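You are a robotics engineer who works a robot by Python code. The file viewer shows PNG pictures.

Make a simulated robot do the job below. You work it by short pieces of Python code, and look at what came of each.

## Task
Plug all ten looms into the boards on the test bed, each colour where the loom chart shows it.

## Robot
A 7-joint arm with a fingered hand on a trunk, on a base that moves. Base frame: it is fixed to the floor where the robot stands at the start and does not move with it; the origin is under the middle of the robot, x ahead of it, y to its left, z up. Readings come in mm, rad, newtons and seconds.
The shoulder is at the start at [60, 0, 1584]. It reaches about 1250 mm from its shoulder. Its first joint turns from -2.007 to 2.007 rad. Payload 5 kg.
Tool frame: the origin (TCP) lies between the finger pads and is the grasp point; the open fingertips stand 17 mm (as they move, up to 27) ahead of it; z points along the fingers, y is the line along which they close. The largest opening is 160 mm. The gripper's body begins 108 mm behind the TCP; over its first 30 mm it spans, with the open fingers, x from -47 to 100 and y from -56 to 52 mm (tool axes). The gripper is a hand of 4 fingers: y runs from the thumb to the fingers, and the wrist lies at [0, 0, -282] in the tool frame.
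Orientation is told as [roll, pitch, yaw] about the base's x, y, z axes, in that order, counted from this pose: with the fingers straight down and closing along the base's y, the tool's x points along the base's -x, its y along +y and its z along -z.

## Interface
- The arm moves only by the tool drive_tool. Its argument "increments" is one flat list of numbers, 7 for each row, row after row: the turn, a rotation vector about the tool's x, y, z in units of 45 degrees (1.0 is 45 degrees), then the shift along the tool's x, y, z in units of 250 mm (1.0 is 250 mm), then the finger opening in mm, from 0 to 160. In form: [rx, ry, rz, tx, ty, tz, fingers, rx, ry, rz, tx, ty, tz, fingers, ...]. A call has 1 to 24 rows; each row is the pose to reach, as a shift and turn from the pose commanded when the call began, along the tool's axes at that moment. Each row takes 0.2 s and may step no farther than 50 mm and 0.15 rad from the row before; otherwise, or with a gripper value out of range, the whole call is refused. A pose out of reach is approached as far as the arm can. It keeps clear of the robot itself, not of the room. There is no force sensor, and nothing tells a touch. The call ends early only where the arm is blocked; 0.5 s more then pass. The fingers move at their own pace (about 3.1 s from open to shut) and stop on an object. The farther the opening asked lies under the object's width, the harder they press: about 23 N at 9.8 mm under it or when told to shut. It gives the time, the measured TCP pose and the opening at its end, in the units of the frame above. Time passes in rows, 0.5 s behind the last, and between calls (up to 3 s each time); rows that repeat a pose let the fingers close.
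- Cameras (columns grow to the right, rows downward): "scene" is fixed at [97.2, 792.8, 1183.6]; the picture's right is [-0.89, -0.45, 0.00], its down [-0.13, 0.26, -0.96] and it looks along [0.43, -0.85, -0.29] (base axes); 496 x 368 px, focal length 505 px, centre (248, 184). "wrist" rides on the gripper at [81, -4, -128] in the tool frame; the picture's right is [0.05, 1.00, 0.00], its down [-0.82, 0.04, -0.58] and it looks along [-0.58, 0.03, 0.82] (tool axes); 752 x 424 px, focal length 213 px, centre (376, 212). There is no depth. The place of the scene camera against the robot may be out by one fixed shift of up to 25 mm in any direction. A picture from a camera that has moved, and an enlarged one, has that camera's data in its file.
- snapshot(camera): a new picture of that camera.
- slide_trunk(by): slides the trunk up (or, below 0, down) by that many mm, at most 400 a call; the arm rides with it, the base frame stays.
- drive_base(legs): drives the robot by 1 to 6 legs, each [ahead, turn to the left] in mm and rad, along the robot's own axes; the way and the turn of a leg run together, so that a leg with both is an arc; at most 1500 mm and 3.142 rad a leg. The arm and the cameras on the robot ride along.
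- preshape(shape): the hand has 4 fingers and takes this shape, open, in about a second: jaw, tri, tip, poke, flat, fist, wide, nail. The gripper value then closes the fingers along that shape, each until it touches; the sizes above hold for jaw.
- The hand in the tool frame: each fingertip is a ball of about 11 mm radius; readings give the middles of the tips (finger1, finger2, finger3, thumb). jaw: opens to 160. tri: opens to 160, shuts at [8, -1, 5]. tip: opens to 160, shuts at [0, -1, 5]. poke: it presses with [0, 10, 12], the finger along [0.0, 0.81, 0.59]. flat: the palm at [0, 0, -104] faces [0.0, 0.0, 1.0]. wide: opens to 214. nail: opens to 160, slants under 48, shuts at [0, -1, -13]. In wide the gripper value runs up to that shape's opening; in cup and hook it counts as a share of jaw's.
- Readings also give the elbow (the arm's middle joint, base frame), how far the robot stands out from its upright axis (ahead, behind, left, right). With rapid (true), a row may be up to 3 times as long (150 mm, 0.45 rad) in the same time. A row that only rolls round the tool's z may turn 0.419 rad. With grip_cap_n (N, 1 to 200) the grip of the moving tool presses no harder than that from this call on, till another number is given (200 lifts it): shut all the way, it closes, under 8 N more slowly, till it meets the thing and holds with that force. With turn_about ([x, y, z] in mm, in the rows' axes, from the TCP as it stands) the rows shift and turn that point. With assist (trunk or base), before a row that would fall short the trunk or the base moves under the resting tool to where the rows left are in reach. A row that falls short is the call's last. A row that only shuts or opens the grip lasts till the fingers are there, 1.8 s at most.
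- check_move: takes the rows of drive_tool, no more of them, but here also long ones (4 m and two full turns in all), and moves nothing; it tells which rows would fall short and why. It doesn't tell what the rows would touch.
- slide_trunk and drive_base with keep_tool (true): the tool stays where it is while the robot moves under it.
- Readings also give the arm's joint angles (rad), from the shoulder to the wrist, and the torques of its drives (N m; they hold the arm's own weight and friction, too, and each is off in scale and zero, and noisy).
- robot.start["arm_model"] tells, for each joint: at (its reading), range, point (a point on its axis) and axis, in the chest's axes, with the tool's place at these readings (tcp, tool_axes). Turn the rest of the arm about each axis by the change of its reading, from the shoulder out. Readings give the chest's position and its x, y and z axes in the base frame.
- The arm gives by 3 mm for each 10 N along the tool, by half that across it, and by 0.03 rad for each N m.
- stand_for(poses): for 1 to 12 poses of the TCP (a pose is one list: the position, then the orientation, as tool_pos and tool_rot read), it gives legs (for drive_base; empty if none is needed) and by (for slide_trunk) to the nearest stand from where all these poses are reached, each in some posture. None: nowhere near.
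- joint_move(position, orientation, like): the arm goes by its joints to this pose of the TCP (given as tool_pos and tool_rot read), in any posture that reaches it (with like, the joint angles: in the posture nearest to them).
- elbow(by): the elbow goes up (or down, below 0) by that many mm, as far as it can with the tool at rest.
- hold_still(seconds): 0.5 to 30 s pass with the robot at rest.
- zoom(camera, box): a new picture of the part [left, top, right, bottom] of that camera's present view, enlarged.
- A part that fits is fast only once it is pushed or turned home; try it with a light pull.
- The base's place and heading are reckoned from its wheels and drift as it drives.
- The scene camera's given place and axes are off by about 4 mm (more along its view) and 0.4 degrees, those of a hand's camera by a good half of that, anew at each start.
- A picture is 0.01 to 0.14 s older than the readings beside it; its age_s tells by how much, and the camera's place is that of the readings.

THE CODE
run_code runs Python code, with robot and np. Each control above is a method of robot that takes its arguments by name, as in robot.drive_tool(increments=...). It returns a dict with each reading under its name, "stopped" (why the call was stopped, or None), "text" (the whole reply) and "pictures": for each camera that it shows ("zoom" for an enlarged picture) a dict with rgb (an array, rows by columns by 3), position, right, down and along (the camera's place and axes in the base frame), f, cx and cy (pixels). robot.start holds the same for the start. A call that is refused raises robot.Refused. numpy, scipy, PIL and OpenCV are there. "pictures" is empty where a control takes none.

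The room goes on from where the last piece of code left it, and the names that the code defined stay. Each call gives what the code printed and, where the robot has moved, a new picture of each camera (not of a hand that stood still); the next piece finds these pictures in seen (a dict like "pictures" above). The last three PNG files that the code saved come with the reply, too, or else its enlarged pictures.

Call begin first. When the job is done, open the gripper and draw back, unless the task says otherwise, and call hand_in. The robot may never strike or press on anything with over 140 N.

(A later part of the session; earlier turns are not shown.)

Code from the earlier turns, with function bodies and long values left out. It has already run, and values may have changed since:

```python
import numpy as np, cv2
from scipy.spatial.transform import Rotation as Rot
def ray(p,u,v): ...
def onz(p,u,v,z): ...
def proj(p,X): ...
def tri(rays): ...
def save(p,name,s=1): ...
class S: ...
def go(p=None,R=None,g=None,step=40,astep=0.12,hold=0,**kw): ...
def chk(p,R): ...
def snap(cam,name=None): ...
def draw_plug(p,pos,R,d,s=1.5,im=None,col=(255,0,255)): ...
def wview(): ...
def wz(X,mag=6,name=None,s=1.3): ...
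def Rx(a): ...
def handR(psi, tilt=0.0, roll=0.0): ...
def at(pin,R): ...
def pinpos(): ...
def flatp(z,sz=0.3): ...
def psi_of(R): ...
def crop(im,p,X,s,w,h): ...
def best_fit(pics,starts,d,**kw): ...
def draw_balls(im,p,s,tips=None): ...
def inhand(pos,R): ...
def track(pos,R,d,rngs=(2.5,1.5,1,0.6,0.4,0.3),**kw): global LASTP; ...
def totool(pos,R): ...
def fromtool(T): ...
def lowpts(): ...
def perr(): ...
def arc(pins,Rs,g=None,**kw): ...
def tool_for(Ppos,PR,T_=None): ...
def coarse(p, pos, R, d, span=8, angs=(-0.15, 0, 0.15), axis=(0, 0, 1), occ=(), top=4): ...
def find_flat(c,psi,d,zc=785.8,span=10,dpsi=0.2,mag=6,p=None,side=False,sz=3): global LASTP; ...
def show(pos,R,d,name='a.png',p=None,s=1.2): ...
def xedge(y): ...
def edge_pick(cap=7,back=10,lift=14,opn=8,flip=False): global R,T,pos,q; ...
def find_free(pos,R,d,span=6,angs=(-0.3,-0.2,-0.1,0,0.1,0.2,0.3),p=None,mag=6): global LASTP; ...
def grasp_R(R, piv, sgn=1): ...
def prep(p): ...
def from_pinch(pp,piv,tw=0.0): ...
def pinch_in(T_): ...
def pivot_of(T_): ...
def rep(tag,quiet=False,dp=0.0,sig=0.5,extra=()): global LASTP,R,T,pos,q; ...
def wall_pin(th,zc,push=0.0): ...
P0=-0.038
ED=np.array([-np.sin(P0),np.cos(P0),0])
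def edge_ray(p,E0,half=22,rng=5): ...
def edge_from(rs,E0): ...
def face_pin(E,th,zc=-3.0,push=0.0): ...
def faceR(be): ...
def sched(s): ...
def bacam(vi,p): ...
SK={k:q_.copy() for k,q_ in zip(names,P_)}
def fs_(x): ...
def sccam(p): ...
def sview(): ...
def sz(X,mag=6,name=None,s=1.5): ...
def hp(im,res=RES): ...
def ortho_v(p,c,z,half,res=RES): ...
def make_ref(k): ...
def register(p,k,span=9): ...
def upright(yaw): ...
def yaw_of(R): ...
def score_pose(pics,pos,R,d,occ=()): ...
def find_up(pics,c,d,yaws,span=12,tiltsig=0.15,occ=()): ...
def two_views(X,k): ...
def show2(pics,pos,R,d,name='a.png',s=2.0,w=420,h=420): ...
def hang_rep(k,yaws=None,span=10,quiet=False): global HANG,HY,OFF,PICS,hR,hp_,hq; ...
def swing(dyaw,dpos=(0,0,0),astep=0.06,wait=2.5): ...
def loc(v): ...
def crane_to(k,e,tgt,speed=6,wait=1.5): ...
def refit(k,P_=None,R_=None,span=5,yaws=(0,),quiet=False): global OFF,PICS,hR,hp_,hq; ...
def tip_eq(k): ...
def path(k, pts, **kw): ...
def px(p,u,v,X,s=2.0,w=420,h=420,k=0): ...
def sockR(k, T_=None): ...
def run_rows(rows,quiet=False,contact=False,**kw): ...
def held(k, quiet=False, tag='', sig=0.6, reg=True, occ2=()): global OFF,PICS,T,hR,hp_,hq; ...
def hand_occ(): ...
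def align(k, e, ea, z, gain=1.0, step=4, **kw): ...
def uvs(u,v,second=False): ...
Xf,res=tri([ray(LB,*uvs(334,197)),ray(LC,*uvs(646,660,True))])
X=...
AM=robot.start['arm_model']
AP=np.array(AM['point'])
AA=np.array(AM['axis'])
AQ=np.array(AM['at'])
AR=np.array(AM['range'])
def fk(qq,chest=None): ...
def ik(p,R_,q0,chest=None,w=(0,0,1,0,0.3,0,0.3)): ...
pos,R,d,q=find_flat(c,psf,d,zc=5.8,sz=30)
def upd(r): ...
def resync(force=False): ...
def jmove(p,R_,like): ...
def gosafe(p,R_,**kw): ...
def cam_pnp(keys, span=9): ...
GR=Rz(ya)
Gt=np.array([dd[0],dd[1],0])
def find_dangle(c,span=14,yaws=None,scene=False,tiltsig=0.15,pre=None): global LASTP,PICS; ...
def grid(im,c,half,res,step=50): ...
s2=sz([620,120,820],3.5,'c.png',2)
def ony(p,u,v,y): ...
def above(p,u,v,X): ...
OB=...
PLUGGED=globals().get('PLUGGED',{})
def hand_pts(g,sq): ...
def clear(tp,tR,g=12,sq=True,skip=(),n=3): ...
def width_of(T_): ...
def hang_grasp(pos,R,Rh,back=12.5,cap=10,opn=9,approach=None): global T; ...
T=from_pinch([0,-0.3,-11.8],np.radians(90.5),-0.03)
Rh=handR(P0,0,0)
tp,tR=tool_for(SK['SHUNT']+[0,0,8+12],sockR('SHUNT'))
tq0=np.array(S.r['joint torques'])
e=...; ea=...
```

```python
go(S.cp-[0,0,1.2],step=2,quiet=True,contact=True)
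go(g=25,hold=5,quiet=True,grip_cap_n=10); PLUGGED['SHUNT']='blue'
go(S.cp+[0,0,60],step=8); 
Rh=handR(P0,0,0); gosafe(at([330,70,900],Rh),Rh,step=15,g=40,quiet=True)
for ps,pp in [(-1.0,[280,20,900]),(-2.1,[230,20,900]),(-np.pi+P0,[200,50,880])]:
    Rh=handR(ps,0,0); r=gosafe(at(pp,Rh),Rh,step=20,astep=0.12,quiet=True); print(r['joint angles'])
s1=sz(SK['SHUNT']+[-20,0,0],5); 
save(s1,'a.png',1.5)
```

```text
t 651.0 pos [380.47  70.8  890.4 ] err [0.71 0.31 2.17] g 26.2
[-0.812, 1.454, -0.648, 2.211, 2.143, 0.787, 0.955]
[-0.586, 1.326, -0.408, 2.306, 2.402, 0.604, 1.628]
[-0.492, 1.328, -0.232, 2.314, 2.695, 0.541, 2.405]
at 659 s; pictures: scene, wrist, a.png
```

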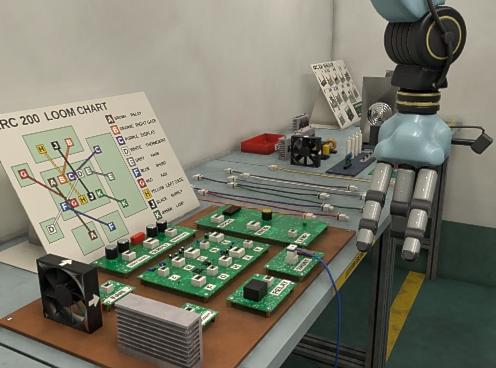

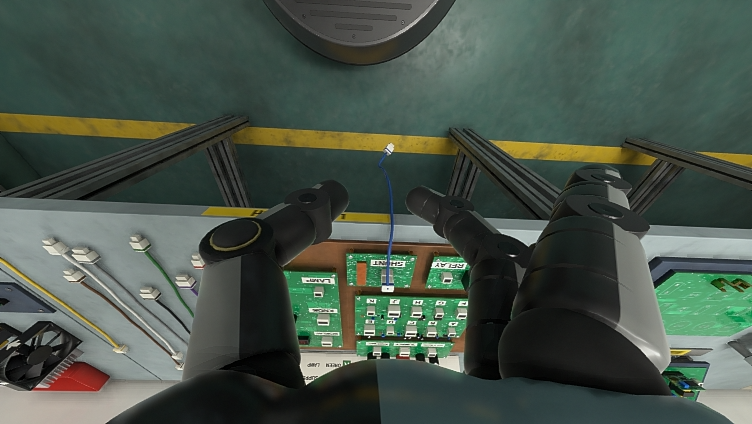

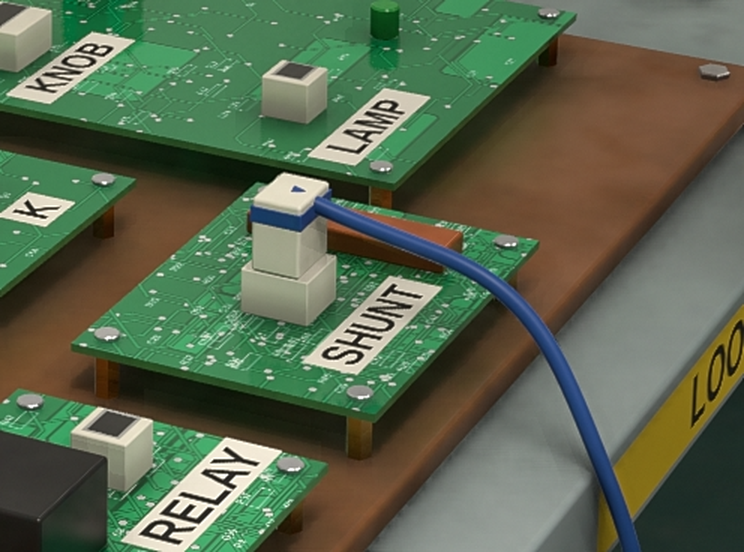

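```python
import glob
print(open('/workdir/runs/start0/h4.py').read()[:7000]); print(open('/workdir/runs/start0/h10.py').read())
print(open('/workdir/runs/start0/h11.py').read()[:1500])
p=snap('scene'); save(p,'a.png',2); p=snap('wrist'); save(p,'b.png',1.5)
```

```text
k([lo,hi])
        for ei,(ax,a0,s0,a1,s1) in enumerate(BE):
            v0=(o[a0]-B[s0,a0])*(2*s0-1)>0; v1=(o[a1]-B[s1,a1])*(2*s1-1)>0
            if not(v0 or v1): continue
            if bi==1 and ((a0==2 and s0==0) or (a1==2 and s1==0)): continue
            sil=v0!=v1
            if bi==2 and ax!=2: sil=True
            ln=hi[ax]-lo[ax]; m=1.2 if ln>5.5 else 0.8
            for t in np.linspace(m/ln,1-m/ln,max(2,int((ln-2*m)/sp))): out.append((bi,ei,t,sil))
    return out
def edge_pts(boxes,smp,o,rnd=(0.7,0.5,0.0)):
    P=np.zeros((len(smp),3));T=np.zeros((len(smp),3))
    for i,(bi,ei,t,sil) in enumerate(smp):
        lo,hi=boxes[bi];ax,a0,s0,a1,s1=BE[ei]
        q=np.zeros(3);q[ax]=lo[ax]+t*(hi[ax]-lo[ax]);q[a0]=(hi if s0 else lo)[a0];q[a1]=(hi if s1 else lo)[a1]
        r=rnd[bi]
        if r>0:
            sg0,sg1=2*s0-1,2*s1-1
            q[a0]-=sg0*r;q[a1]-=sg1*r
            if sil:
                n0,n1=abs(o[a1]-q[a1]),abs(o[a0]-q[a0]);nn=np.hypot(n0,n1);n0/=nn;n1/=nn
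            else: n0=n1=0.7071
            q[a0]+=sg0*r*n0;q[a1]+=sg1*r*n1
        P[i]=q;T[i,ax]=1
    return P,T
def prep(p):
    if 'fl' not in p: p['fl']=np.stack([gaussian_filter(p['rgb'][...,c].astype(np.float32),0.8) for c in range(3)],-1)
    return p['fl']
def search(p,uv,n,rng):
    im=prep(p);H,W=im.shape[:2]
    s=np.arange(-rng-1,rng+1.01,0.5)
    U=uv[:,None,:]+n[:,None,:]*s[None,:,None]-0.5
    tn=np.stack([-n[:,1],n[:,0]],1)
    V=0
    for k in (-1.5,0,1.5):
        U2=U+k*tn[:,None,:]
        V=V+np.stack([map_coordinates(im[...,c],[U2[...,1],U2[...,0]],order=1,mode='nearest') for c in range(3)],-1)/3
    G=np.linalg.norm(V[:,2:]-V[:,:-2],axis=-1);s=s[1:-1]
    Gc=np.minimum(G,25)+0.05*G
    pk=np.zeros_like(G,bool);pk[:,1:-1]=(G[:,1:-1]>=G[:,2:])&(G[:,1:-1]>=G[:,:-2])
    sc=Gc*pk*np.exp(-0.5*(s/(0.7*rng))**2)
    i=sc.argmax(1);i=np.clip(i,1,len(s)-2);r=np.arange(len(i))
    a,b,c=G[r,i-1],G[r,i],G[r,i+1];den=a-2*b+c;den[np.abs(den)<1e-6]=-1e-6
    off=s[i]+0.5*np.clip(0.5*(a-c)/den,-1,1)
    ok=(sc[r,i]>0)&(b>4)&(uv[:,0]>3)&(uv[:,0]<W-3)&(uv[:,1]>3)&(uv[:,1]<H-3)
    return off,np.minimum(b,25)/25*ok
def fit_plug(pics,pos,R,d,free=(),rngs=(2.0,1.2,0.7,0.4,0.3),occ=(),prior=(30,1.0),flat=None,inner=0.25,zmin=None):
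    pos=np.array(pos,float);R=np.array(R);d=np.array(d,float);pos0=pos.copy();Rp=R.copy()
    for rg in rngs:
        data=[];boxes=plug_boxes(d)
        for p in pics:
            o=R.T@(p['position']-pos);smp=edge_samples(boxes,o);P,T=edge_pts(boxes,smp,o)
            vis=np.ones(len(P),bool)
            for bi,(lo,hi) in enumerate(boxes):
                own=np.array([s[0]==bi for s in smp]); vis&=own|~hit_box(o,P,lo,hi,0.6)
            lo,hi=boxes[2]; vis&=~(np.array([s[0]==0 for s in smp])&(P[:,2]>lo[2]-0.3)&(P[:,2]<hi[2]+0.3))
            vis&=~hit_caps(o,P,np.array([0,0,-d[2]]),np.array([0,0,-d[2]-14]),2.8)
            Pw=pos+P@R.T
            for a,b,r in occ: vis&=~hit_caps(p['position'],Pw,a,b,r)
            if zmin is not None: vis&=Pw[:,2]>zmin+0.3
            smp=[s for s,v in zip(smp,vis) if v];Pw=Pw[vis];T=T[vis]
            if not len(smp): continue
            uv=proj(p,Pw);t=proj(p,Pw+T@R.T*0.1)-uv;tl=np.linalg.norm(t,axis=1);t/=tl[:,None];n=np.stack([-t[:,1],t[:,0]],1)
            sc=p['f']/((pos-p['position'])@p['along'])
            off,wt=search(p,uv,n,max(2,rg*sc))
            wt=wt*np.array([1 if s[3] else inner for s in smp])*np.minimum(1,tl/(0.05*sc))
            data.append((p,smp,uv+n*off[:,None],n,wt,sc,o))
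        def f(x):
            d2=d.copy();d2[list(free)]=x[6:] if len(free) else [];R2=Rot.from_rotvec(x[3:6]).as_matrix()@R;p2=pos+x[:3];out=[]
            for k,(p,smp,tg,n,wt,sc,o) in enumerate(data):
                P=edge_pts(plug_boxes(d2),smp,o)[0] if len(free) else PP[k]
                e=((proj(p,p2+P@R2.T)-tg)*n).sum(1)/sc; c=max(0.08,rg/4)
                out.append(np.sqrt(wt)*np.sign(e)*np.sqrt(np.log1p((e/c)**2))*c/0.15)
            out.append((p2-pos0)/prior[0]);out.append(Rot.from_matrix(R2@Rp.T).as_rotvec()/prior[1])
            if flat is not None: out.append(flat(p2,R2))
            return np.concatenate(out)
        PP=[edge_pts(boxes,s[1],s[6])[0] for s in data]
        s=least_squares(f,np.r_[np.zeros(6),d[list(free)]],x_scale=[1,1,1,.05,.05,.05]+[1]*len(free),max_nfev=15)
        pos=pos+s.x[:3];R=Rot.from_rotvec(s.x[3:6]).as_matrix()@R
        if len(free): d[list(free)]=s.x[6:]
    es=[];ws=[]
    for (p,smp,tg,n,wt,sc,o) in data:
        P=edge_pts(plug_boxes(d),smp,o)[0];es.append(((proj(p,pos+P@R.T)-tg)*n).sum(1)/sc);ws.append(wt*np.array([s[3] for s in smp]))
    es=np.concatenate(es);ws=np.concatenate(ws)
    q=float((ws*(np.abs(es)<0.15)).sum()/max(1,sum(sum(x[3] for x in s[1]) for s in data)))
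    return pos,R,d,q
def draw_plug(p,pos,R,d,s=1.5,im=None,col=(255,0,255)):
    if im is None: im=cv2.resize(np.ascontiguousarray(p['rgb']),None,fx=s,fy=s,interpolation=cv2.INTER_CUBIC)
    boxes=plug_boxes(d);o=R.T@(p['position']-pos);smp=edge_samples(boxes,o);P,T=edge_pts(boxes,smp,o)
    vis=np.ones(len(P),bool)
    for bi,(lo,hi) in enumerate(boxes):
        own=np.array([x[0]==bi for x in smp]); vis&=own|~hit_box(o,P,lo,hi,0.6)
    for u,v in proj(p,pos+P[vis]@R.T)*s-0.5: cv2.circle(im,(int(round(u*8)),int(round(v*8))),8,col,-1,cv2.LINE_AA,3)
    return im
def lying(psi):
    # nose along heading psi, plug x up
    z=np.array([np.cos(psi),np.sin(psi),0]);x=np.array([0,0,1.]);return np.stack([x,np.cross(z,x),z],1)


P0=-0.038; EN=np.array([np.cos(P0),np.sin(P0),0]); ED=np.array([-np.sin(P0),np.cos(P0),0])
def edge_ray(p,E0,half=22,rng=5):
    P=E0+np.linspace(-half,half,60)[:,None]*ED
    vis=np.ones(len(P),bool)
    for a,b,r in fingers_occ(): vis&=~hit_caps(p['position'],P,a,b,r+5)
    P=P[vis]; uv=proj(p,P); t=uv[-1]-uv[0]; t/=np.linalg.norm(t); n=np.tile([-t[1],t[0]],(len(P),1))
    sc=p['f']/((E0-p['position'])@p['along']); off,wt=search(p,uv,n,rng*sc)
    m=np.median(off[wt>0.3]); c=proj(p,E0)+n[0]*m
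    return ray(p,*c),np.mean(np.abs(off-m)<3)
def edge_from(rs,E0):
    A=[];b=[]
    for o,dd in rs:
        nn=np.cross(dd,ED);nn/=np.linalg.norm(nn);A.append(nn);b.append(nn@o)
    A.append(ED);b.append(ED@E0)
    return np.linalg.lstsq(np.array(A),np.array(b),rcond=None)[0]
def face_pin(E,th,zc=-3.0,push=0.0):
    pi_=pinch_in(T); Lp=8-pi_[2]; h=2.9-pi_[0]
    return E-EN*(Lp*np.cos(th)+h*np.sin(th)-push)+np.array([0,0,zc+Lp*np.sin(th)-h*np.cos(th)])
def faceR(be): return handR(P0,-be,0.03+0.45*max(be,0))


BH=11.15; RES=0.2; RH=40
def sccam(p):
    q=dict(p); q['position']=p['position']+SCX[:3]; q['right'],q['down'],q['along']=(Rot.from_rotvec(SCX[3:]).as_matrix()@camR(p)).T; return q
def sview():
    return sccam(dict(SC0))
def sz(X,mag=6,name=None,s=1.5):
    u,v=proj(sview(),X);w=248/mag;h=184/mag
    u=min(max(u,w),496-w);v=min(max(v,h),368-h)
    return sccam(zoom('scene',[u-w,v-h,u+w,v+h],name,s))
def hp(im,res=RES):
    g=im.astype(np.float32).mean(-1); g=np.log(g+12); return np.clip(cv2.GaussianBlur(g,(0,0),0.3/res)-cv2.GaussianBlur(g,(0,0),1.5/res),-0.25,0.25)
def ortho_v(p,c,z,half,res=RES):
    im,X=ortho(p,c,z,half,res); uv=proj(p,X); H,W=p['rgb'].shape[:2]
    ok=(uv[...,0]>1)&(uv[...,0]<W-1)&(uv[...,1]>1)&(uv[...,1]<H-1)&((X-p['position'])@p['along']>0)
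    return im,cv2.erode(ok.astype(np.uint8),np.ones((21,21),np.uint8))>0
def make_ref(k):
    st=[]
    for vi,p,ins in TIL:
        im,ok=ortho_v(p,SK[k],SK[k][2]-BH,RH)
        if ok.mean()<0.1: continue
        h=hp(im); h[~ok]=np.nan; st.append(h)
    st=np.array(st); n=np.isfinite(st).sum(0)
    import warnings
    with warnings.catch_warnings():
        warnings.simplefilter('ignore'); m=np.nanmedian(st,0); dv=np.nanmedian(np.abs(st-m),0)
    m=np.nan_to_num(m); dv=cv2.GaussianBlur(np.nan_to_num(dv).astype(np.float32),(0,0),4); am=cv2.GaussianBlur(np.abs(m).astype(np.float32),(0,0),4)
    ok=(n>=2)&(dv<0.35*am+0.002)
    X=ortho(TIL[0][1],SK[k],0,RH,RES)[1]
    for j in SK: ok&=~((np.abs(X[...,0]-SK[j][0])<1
at 659 s; pictures: a.png, b.png
```

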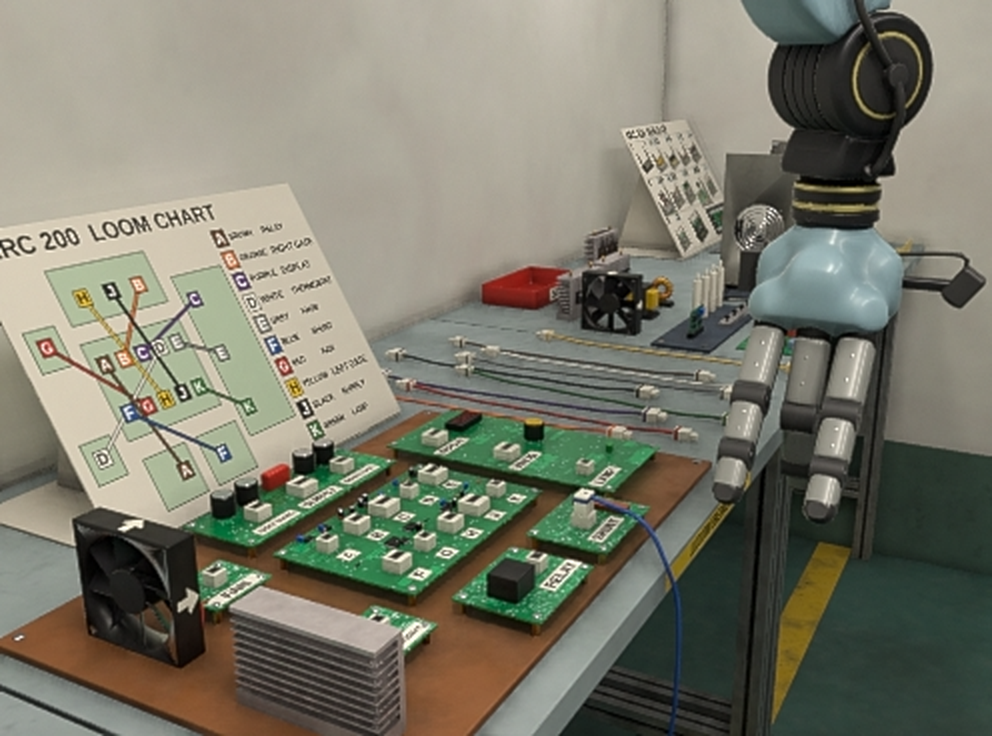

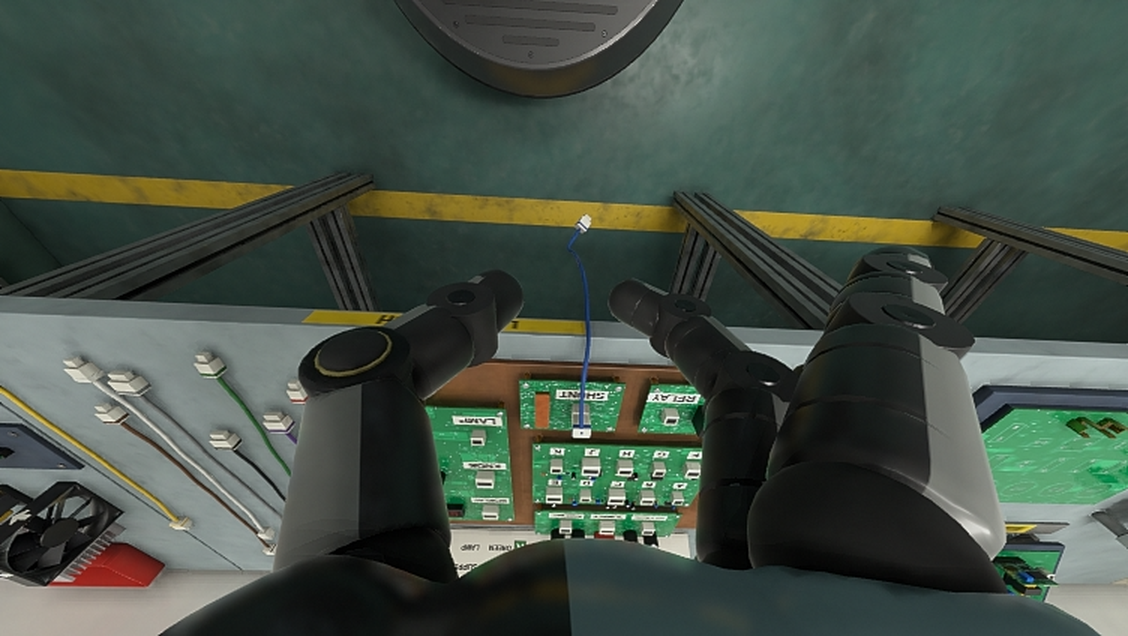

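```python
import time; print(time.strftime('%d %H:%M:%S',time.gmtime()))
print(S.r['chest position'],S.r['joint angles'],S.r['elbow'] if 'elbow' in S.r else [k for k in S.r])
X0=onz(wview(),389,148,550); print(X0)
pa=wz(X0,6)
Rh=handR(np.pi+P0,-0.35)
gosafe(at([215,-20,760],Rh),Rh,g=30)
pb=wz(X0,4)
save(np.hstack([pa['rgb'],pb['rgb']]),'a.png'); print(pa['rgb'].shape,pb['rgb'].shape,S.r['joint angles'])
```

```text
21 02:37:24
[-180.6, -0.0, 1506.0] [-0.492, 1.328, -0.232, 2.314, 2.695, 0.541, 2.405] [326.1, 212.1, 1584.5]
[272.23  80.03 550.  ]
would fall short: row 1 (row 1: the arm would meet the robot's body; short by 41.0 mm and 0.105 rad; another posture of the arm reaches the last pose; with assist the robot looks for a place from which the rows are in reach)
fingertips at the last pose, as now bent (base frame): [[184.0, 107.0, 769.0], [215.0, 14.0, 761.0], [239.0, 106.0, 791.0], [213.0, -50.0, 763.0]]
Traceback (most recent call last):
  File "code117", line 6, in <module>
    gosafe(at([215,-20,760],Rh),Rh,g=30)
    ~~~~~~^^^^^^^^^^^^^^^^^^^^^^^^^^^^^^
RuntimeError: not in reach
at 659 s; pictures: scene, wrist, 869_zoom.png
```

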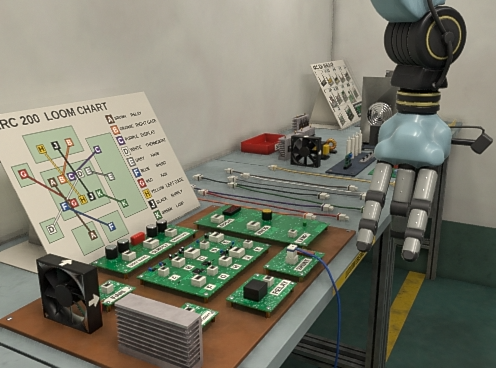

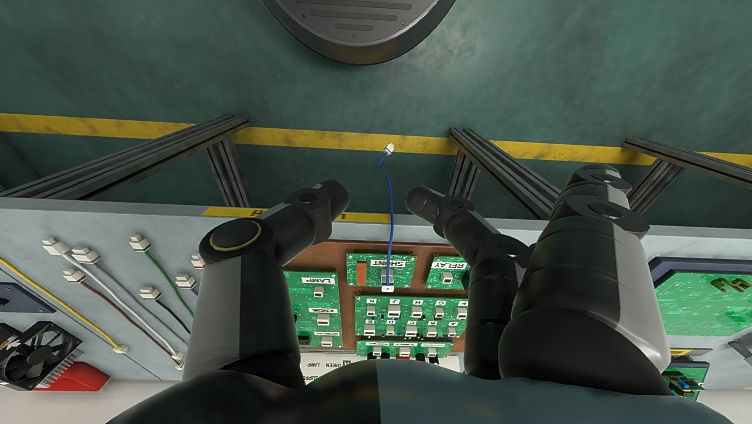

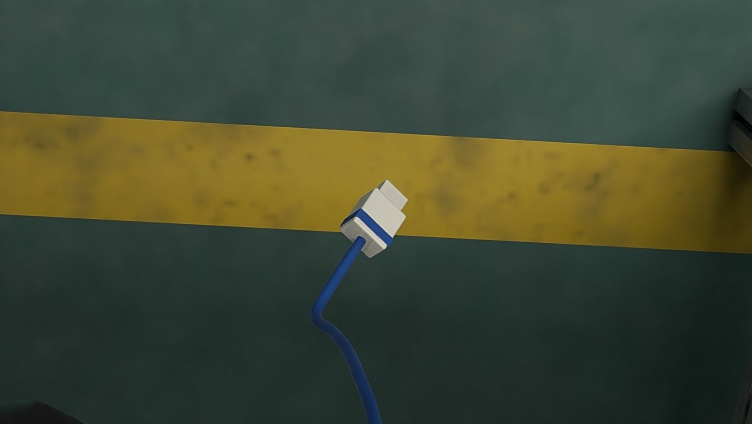

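```python
import inspect
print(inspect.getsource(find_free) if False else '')
print(np.c_[AP,AA,AQ,AR].round(2)); print(AM['tcp'],AM['tool_axes'])
import re
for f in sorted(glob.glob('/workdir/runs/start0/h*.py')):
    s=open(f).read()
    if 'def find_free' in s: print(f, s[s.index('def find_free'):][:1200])
c=onz(pa,385,213,550)
def orient_search(pics,c,d,zs,yaws=np.radians(np.arange(0,180,15)),span=6,occ=(),top=4,rngs=(1.8,1.2,0.8,0.5,0.4),prior=(30,1.0)):
    cand=[]
    for z in zs:
        z=np.array(z,float);z/=np.linalg.norm(z); a=np.cross([0,0,-1.],z); s=np.linalg.norm(a)
        Q=Rot.from_rotvec(a/s*np.arctan2(s,-z[2])).as_matrix() if s>1e-6 else np.eye(3)
        cand+=coarse(pics[0],np.array(c,float),Q@upright(0),d,span,[Q@upright(y) for y in yaws],occ=occ,top=2)
    cand.sort(key=lambda x:-x[0])
    return best_fit(pics,[x[1:] for x in cand[:top]],d,occ=occ,rngs=rngs,prior=prior)
zs=[(a,b,-1) for a in (-0.8,-0.5,-0.2,0.1) for b in (0.2,0.45)]
r=orient_search([pa],c,d,zs,prior=(60,1.0)); print(r[0],r[1],r[3]); save(draw_plug(pa,r[0],r[1],d),'a.png')
```

```text
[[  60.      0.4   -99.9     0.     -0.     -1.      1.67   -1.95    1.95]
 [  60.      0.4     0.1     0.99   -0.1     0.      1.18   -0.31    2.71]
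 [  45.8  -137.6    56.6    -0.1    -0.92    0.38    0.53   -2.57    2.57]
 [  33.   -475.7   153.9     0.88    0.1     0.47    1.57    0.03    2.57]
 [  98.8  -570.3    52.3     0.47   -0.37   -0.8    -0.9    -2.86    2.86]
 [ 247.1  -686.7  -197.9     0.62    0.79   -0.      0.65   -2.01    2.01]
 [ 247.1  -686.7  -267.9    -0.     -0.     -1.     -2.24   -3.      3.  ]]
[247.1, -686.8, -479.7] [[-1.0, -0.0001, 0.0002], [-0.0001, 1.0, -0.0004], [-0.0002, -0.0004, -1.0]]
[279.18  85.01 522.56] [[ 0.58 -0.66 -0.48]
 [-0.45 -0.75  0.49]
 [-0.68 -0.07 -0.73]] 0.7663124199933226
at 659 s; pictures: a.png
```

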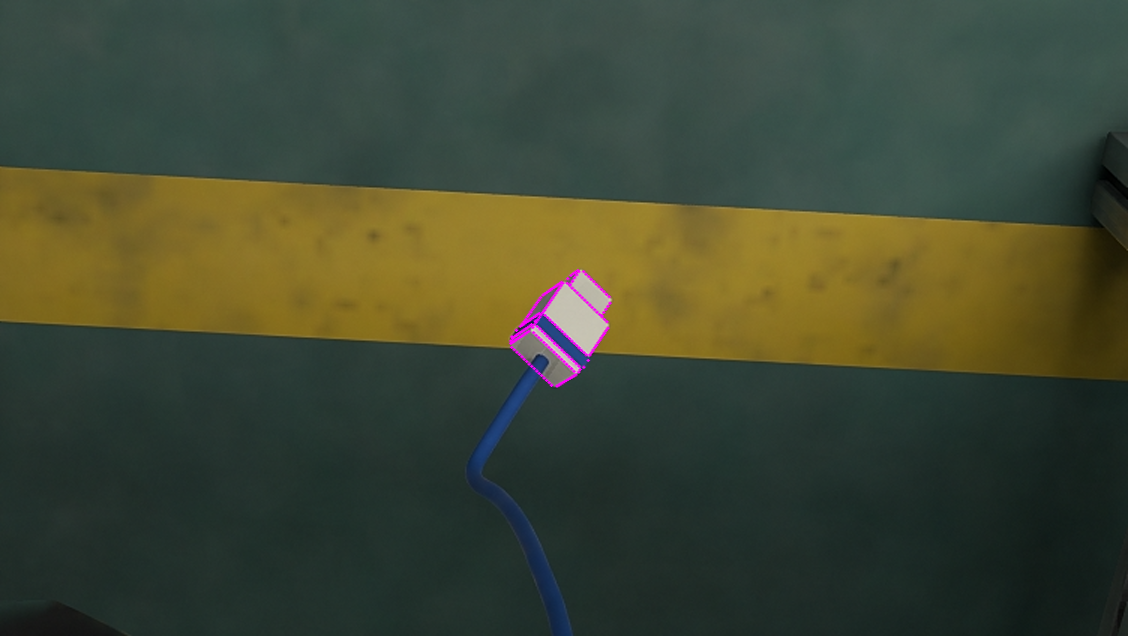

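```python
pos,R=r[0],r[1]
def leanR(psi,lean,roll=0.0):
    # upright hand at heading psi, then leant so that the fingers point toward +x (wrist toward the robot)
    return Rot.from_rotvec(-ED*lean).as_matrix()@handR(psi,0,roll)
print(leanR(np.pi,0.5)[:,2])
q0=np.array(S.r['joint angles'])
for ch in (1400,1300,1200):
  for psi,le in ((-0.72,0.21),(-1.9,0.21),(np.pi,0.21),(np.pi,0.7),(0,0.5)):
    Rh=leanR(psi,le); p=at([285,80,532],Rh); out=[]
    for seed in (q0,np.r_[q0[:4],q0[4]-np.pi,-q0[5],q0[6]-np.pi]):
        seed=seed.copy(); seed[6]=(seed[6]-(psi-np.pi)+np.pi)%(2*np.pi)-np.pi
        qq,e=ik(GR.T@(p-Gt),GR.T@Rh,seed,chest=[-180.6,0,ch],w=(0,0,3,0,0.1,0,0.1)); out.append((qq.round(2).tolist(),round(e,1)))
    print(ch,round(psi,2),le,out[0],out[1],fk(qq,[-180.6,0,ch])[2][3].round())
print([k for k in S.r]); print(robot.start['text'][:1500])
```

```text
[ 0.48 -0.02 -0.88]
1400 -0.72 0.21 ([-0.75, 1.86, -0.35, 1.74, 2.85, 0.63, 0.27], np.float64(0.0)) ([-0.53, 1.8, -0.2, 1.74, -0.13, -0.58, 2.99], np.float64(0.0)) [ 296.  232. 1245.]
1400 -1.9 0.21 ([-0.75, 1.86, -0.35, 1.74, 2.85, 0.63, 1.45], np.float64(0.0)) ([-0.58, 1.81, -0.23, 1.74, -0.17, -0.59, -2.02], np.float64(0.0)) [ 283.  251. 1241.]
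1400 3.14 0.21 ([-0.75, 1.86, -0.35, 1.74, 2.85, 0.63, 2.69], np.float64(0.0)) ([-0.58, 1.81, -0.23, 1.74, -0.17, -0.59, -0.77], np.float64(0.0)) [ 283.  251. 1241.]
1400 3.14 0.7 ([-0.97, 1.97, -0.55, 1.74, 2.85, 0.79, 2.99], np.float64(73.9)) ([-0.9, 2.03, -0.23, 1.73, 0.46, -1.04, -0.86], np.float64(0.0)) [ 155.  330. 1142.]
1400 0 0.5 ([-1.94, 2.43, -0.67, 1.74, 2.85, 0.74, 1.02], np.float64(13.3)) ([-0.74, 1.92, -0.23, 1.76, 0.21, -0.89, 2.27], np.float64(0.0)) [ 220.  300. 1188.]
1300 -0.72 0.21 ([-0.69, 1.66, -0.33, 1.97, 2.85, 0.67, 0.14], np.float64(0.0)) ([-0.53, 1.61, -0.21, 1.97, -0.16, -0.63, 2.99], np.float64(0.0)) [ 312.  246. 1237.]
1300 -1.9 0.21 ([-0.69, 1.66, -0.33, 1.97, 2.85, 0.67, 1.32], np.float64(0.0)) ([-0.56, 1.62, -0.23, 1.97, -0.19, -0.63, -2.06], np.float64(0.0)) [ 305.  257. 1235.]
1300 3.14 0.21 ([-0.69, 1.66, -0.33, 1.97, 2.85, 0.67, 2.56], np.float64(0.0)) ([-0.56, 1.62, -0.23, 1.97, -0.19, -0.63, -0.82], np.float64(0.0)) [ 305.  257. 1235.]
1300 3.14 0.7 ([-1.05, 1.83, -0.6, 2.0, 2.85, 0.91, 2.99], np.float64(65.2)) ([-0.87, 1.85, -0.23, 1.99, 0.4, -1.13, -0.84], np.float64(0.0)) [ 188.  353. 1121.]
1300 0 0.5 ([-1.94, 2.32, -0.7, 2.0, 2.85, 0.92, 0.94], np.float64(10.1)) ([-0.72, 1.74, -0.23, 2.01, 0.16, -0.97, 2.25], np.float64(0.0)) [ 250.  313. 1174.]
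1200 -0.72 0.21 ([-0.63, 1.44, -0.3, 2.17, 2.85, 0.66, 0.0], np.float64(0.0)) ([-0.54, 1.41, -0.23, 2.17, -0.2, -0.63, 2.98], np.float64(0.0)) [ 314.  247. 1236.]
1200 -1.9 0.21 ([-0.63, 1.44, -0.3, 2.17, 2.85, 0.66, 1.18], np.float64(0.0)) ([-0.54, 1.41, -0.23, 2.17, -0.2, -0.63, -2.12], np.float64(0.0)) [ 314.  247. 1236.]
1200 3.14 0.21 ([-0.63, 1.44, -0.3, 2.17, 2.85, 0.66, 2.43], np.float64(0.0)) ([-0.54, 1.41, -0.23, 2.17, -0.2, -0.63, -0.88], np.float64(0.0)) [ 314.  247. 1236.]
1200 3.14 0.7 ([-1.13, 1.71, -0.66, 2.22, 2.85, 1.0, 2.99], np.float64(53.7)) ([-0.83, 1.67, -0.23, 2.22, 0.34, -1.21, -0.87], np.float64(0.0)) [ 221.  356. 1110.]
1200 0 0.5 ([-1.94, 2.26, -0.74, 2.22, 2.85, 1.1, 0.88], np.float64(5.1)) ([-0.68, 1.55, -0.23, 2.23, 0.12, -1.01, 2.2], np.float64(0.0)) [ 274.  308. 1170.]
['stopped', 'text', 'time', 'tool_pos', 'tool_rot', 'grip_width', 'shape', 'fingertips', 'joint angles', 'joint torques', 'elbow', "joints allow a turn about the tool's z of", 'trunk travel left (down, up)', 'robot x, y, heading', 'stands out', 'chest position', 'chest axes', 'pictures']
time: 0.0
tool_pos: [246.9, -687.0, 1103.9]
tool_rot: [-0.002, -0.001, 0.0]
grip_width: 160.0
shape: jaw
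fingertips: [[30.1, 90.1, 6.9], [0.1, 89.5, 6.7], [-29.6, 89.3, 7.1], [0.1, -91.5, 3.3]]
joint angles: [1.674, 1.185, 0.534, 1.574, -0.901, 0.646, -2.236]
joint torques: [0.55, -45.29, 10.13, -5.19, -0.5, -0.34, 0.61]
elbow: [31.1, -477.3, 1738.0]
trunk travel left (down, up): [-939.0, 51.0]
robot x, y, heading: [0.2, 0.7, -0.003]
stands out: [317.0, 310.0, 350.0, 795.0]
chest position: [-1.1, -1.2, 1583.3]
chest axes: [[1.0, 0.0, 0.0], [0.0, 1.0, 0.0003], [0.0, -0.0003, 1.0]]
at 659 s; pictures: none, as the robot has not moved
```

```python
Rh=handR(np.pi+P0)
gosafe(at([190,60,1000],Rh),Rh,g=30)
q0=np.array(S.r['joint angles']); seed=np.r_[q0[:4],q0[4]-np.pi,-q0[5],q0[6]-np.pi]
Rh=handR(np.radians(139)); p=at([190,80,980],Rh); seed[6]-=np.radians(139-180)
qq,e=ik(GR.T@(p-Gt),GR.T@Rh,seed); print(qq,e)
jmove(p,Rh,qq)
r=upd(robot.slide_trunk(by=-200)); print(r['stopped'],r['chest position'],S.pos); resync(True); print(S.cp,S.r['joint angles'],S.r['elbow'])
```

```text
t 660.6 pos [ 188.13   58.9  1007.  ] err [-1.87 -1.1   2.  ] g 29.6
[-0.53  1.1  -0.24  2.47 -0.49 -0.46  0.01] 1.894176794623638e-05
joint move None [0.7  0.39 0.9 ] [-0.553, 1.096, -0.227, 2.47, -0.463, -0.452, -0.016]
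None [-179.6, -1.7, 1308.4] [190.51  81.19 785.  ]
resync [   0.51    1.19 -200.  ] [-6.4   0.26  1.94]
[190.32  81.01 785.11] [-0.545, 1.1, -0.218, 2.466, -0.449, -0.45, -0.031] [286.5, 221.3, 1498.4]
at 671 s; pictures: scene, wrist
```

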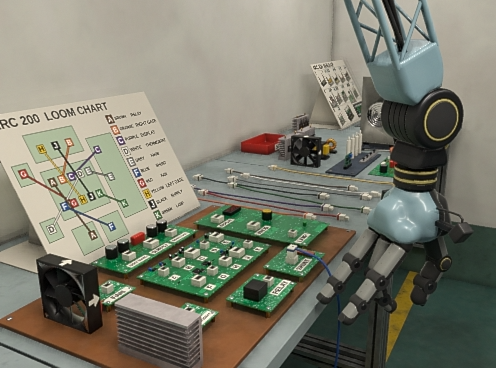

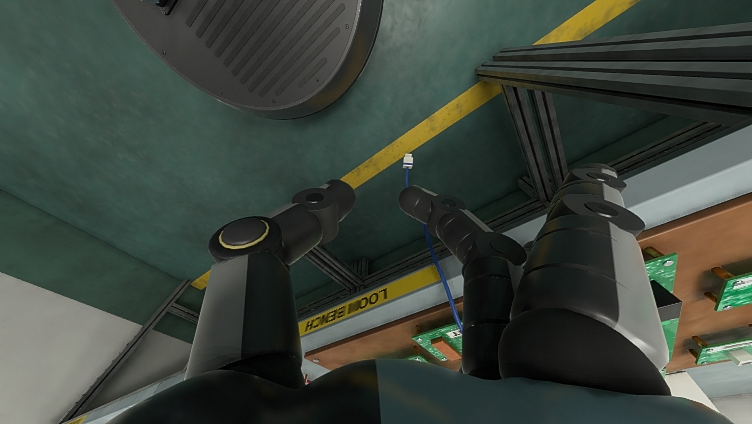

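```python
Rh=handR(np.radians(139)); gosafe(at([150,80,780],Rh),Rh,g=26,quiet=True)
Rh=leanR(np.radians(139),0.3); gosafe(at([170,80,600],Rh),Rh,g=26,quiet=True); print(S.r['joint angles'],S.r['elbow'],S.r['chest position'])
pb=wz(pos,6); 
r=best_fit([pb],[c_[1:] for c_ in coarse(pb,pos,R,d,14,(0,),occ=hand_occ())],d,occ=hand_occ()); print(r[0],r[1],r[3])
X,res=tri([ray(pa,*proj(pa,pos)),ray(pb,*proj(pb,r[0]))]); print(X,res)
save(draw_plug(pb,r[0],r[1],d,1.2),'a.png')
```

```text
[-0.791, 1.646, -0.187, 2.262, 0.033, -0.972, -0.073] [242.4, 338.0, 1229.2] [-180.2, 0.5, 1311.2]
Traceback (most recent call last):
  File "code121", line 4, in <module>
    r=best_fit([pb],[c_[1:] for c_ in coarse(pb,pos,R,d,14,(0,),occ=hand_occ())],d,occ=hand_occ()); print(r[0],r[1],r[3])
ValueError: max() iterable argument is empty
at 673 s; pictures: scene, wrist, 882_zoom.png
```

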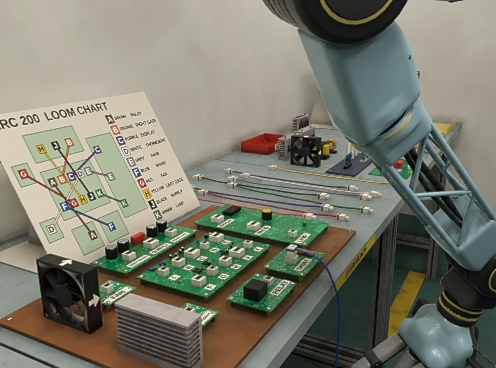

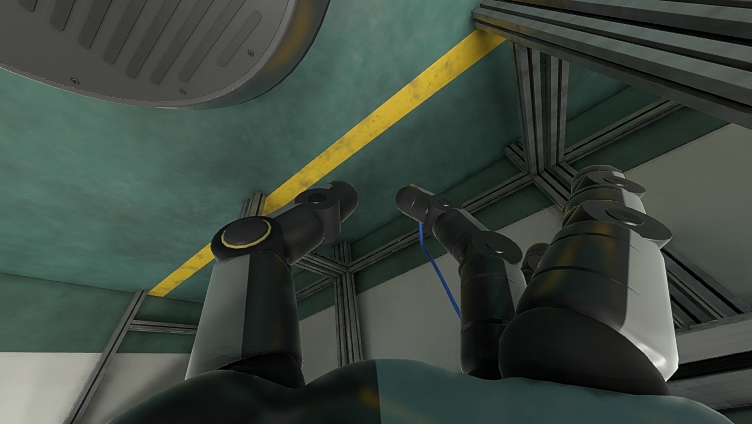

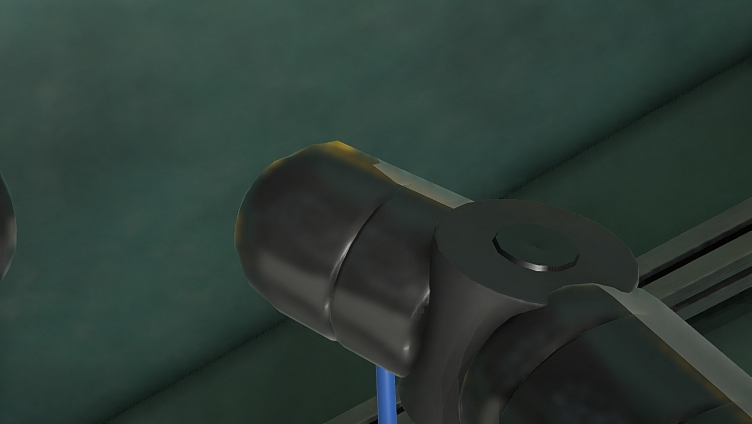

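```python
w=wview(); print('leg foot',onz(w,474,12,0),onz(w,478,28,0),'other',onz(w,258,195,0))
Rh=leanR(np.radians(139),0.25); pin=pos-12.5*R[:,2]+Rh[:,0]*45-Rh[:,2]*35; print(pin,clear(at(pin,Rh),Rh,26,False))
gosafe(at(pin,Rh),Rh,g=26,step=20)
pb=wz(pos,6); 
r=best_fit([pb],[c_[1:] for c_ in coarse(pb,pos,R,d,14,(0,),occ=hand_occ())],d,occ=hand_occ()); print(r[0],r[1],r[3])
X,res=tri([ray(pa,*proj(pa,pos)),ray(pb,*proj(pb,r[0]))]); print(X,res)
save(draw_plug(pb,r[0],r[1],d,1.2),'a.png')
```

```text
leg foot [365.74 391.85   0.  ] [406.34 391.71   0.  ] other [ 349.73 -539.3     0.  ]
[243.65 108.66 556.87] [(37.9, 'palm', 'bench'), (85.9, 'wrist', 'bed'), (98.1, 'wrist', 'shuntb')]
t 674.6 pos [243.11 109.2  561.9 ] err [0.69 0.5  0.18] g 25.3
[279.44  84.37 526.87] [[ 0.56 -0.67 -0.49]
 [-0.46 -0.74  0.49]
 [-0.69 -0.05 -0.72]] 0.6930073929298072
[277.65  84.89 528.31] [0.4681309278877135, 0.46813092788772515]
at 675 s; pictures: scene, wrist, a.png
```

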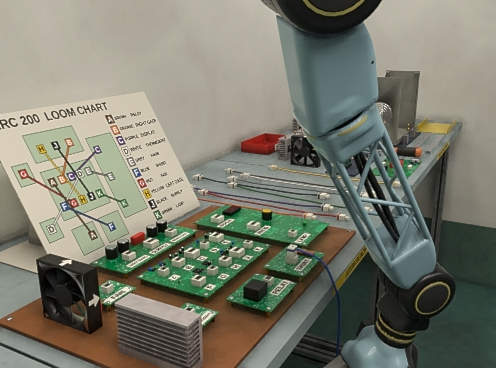

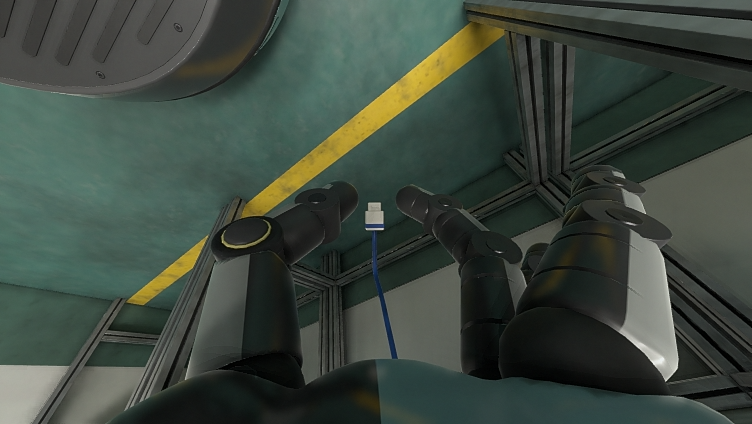

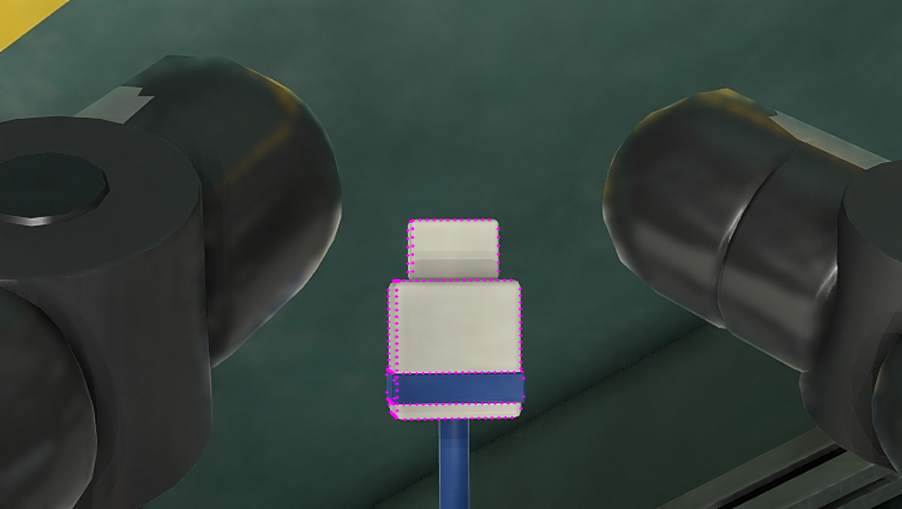

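```python
pos,R=X+0.3*(r[0]-X),r[1]
OB['leg1']=((372,414),(25,25),0,750); OB['leg2']=((352,-562),(25,25),0,750); OB['bench']=((604.4,0),(300,1500),740,780); OB['beam']=((630,0),(300,1500),690,750)
def Rfrom(y,z):
    y=np.array(y,float);y/=np.linalg.norm(y); z=np.array(z,float); z=z-y*(z@y); z/=np.linalg.norm(z); return np.stack([np.cross(y,z),y,z],1)
Rh=Rfrom(-R[:,1],[0.25,-0.18,-1]); print(Rh.round(2), np.degrees(pivot_of((None,Rh.T@R))))
pin=pos-12.5*R[:,2]; print(clear(at(pin,Rh),Rh,26,False))
hang_grasp(pos,R,Rh,back=12,cap=10)
show(pos,R,d)
```

```text
[[-0.7   0.67  0.25]
 [ 0.65  0.74 -0.16]
 [-0.29  0.05 -0.95]] 29.39918027533009
[(17.1, 'wrist', 'bench'), (25.7, 'palm', 'beam'), (53.5, 'wrist', 'bed')]
clear [(17.4, 'wrist', 'bench'), (26.0, 'palm', 'beam'), (53.8, 'wrist', 'bed')] [(17.4, 'wrist', 'bench'), (26.0, 'palm', 'beam'), (53.8, 'wrist', 'bed')]
around [ -0.85   0.17 -12.93] 0.84
closed g 13.9 pin [ -0.5   -0.74 -11.51] piv 30.0 wdir [-0.01 -1.   -0.02] q 0.93 idle [101.4   2.3] [99.7  1.9]
at 680 s; pictures: scene, wrist, a.png
```

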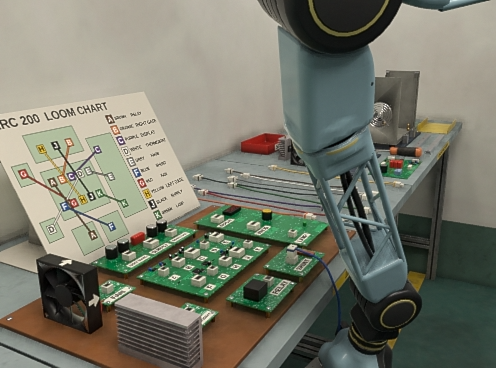

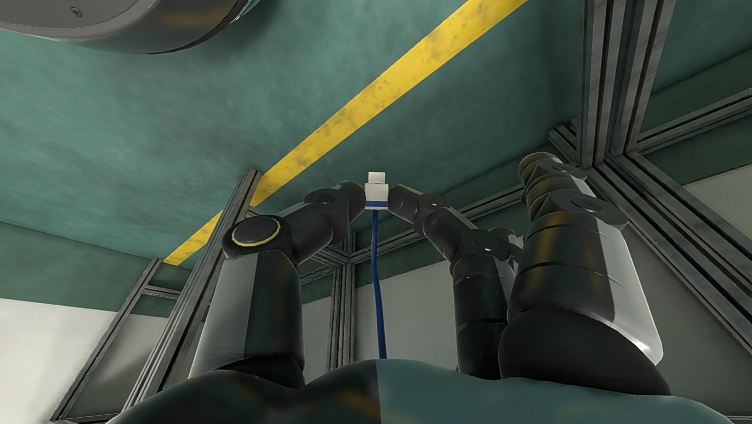

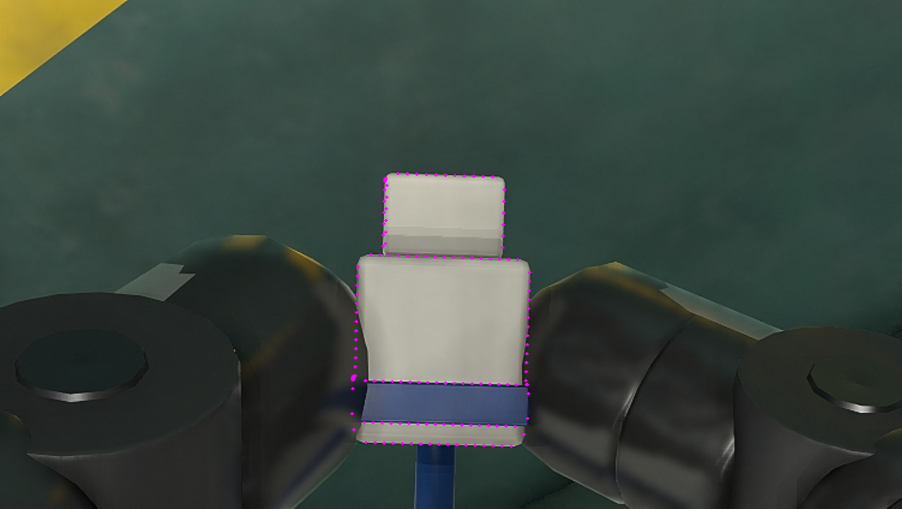

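```python
r=upd(robot.slide_trunk(by=-130,keep_tool=True)); print(r['stopped'],r['chest position'],perr()); resync()
u=np.array([-0.72,0.69,0]);u/=np.linalg.norm(u); E=np.array([303,73,785.]); ya=np.array([u[1],-u[0],0])
def nose_pose(a,s,L):
    n=u*np.sin(a)-np.array([0,0,1])*np.cos(a); Rp=Rfrom(ya*np.sign(ya@fromtool(T)[1][:,1]),n); Rh=Rp@T[1].T
    return at(E+L*(u*np.sin(s)-np.array([0,0,1])*np.cos(s)),Rh),Rh
print(pinpos(),np.linalg.norm(pinpos()-E))
for a,s,L in ((0.35,0.15,256),(0,0.35,260),(-0.25,0.45,259)):
    p,Rh=nose_pose(a,s,L); print(chk(p,Rh)[:200])
p,Rh=nose_pose(0.35,0.15,256); gosafe(p,Rh,step=10,astep=0.07); rep('1')
p,Rh=nose_pose(0,0.35,259); gosafe(p,Rh,step=10,astep=0.07); rep('2'); print(S.r['joint angles'],S.r['elbow'])
sz([300,80,720],2,'a.png')
```

```text
None [-180.7, 0.4, 1177.6] (array([-0.33,  0.72, -0.7 ]), array([ 0.01, -0.  ,  0.  ]))
[284.59  79.55 534.93] 250.83553056087092
every row is in reach
fingertips at the last pose, as now bent (base frame): [[321.0, 188.0, 517.0], [285.0, 114.0, 532.0], [354.0, 156.0, 555.0], [261.0, 90.0, 533.0]]
every row is in reach
fingertips at the last pose, as now bent (base frame): [[289.0, 219.0, 518.0], [248.0, 149.0, 542.0], [311.0, 197.0, 570.0], [224.0, 125.0, 542.0]]
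every row is in reach
fingertips at the last pose, as now bent (base frame): [[277.0, 230.0, 526.0], [231.0, 165.0, 553.0], [289.0, 219.0, 583.0], [207.0, 141.0, 553.0]]
t 684.6 pos [271.49 103.2  537.5 ] err [-1.49  1.59  1.8 ] g 13.6
1 g 13.6 pin [ -0.27  -0.78 -11.56] piv 29.4 wdir [-0.   -1.   -0.03] q 0.86 idle [93.9  3.7] [93.6  4.7]
t 687.6 pos [235.21 138.13 543.8 ] err [-0.42  0.77 -0.35] g 13.6
2 g 13.6 pin [ -0.3   -0.65 -11.16] piv 33.7 wdir [-0.01 -1.   -0.02] q 0.81 idle [93.9  3.7] [93.6  4.7]
[-1.466, 1.641, -0.276, 1.976, 1.82, -0.599, -1.119] [-45.3, 486.0, 1097.9]
at 688 s; pictures: scene, wrist, a.png
```

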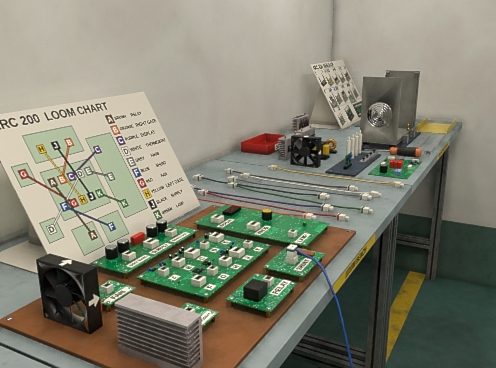

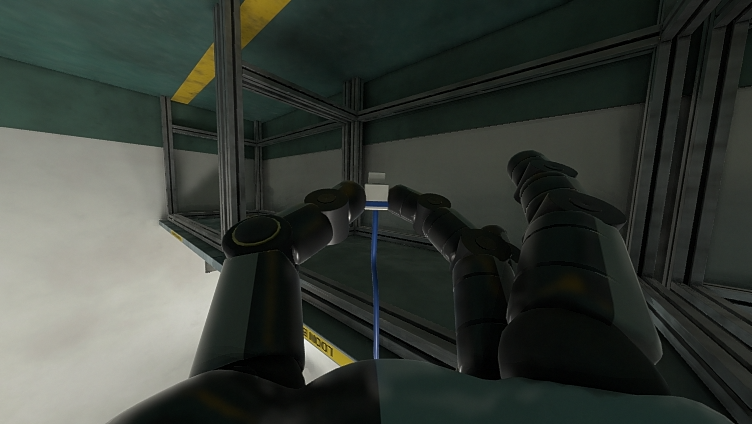

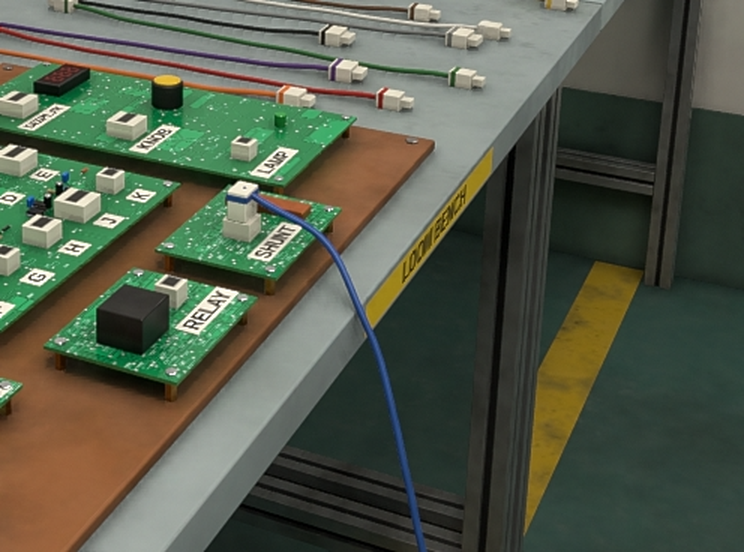

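```python
p,Rh=nose_pose(-0.35,0.42,262); gosafe(p,Rh,step=10,astep=0.07); rep('3'); print(S.r['joint angles'],S.r['elbow'])
s1=sz([300,80,720],2)
go(g=34,hold=3,quiet=True)
go(S.cp-S.cR[:,2]*20+S.cR[:,0]*10,step=10,quiet=True); upd(robot.hold_still(seconds=1.5))
pb=wz([290,80,530],3); s2=sz([300,80,720],2)
save(np.hstack([s1['rgb'],s2['rgb']]),'b.png'); save(pb,'a.png')
```

```text
t 691.5 pos [221.66 151.28 547.7 ] err [-0.63  1.07  0.75] g 14.5
3 g 14.5 pin [ -0.15  -0.37 -11.52] piv 27.2 wdir [-0.   -1.   -0.07] q 0.66 idle [93.9  3.7] [93.6  4.7]
[-0.894, 1.756, 0.229, 1.775, 1.564, -1.555, -1.155] [185.2, 374.3, 1044.9]
OFF COURSE [10.01 -7.29  3.57] [ 0.01 -0.   -0.  ] time: 694.5
tool_pos: [214.6, 160.6, 545.5]
tool_rot: [0.084, -1.328, -0.828]
grip_width: 35.1
shape: tip
fingertips: [[29.5, 123.9, -15.8], [-0.3, 27.2, 6.0], [-30.3, 124.8, -14.8], [0.5, -29.1, 4.2]]
joint angles: [-0.871, 1.766, 0.262, 1.766, 1.548, -1.597, -1.159]
joint torques: [-0.49, -35.26, 
Traceback (most recent call last):
  File "code125", line 4, in <module>
    go(S.cp-S.cR[:,2]*20+S.cR[:,0]*10,step=10,quiet=True); upd(robot.hold_still(seconds=1.5))
    ~~^^^^^^^^^^^^^^^^^^^^^^^^^^^^^^^^^^^^^^^^^^^^^^^^^^^
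RuntimeError: off course
at 695 s; pictures: scene, wrist, 911_zoom.png, 912_zoom.png
```

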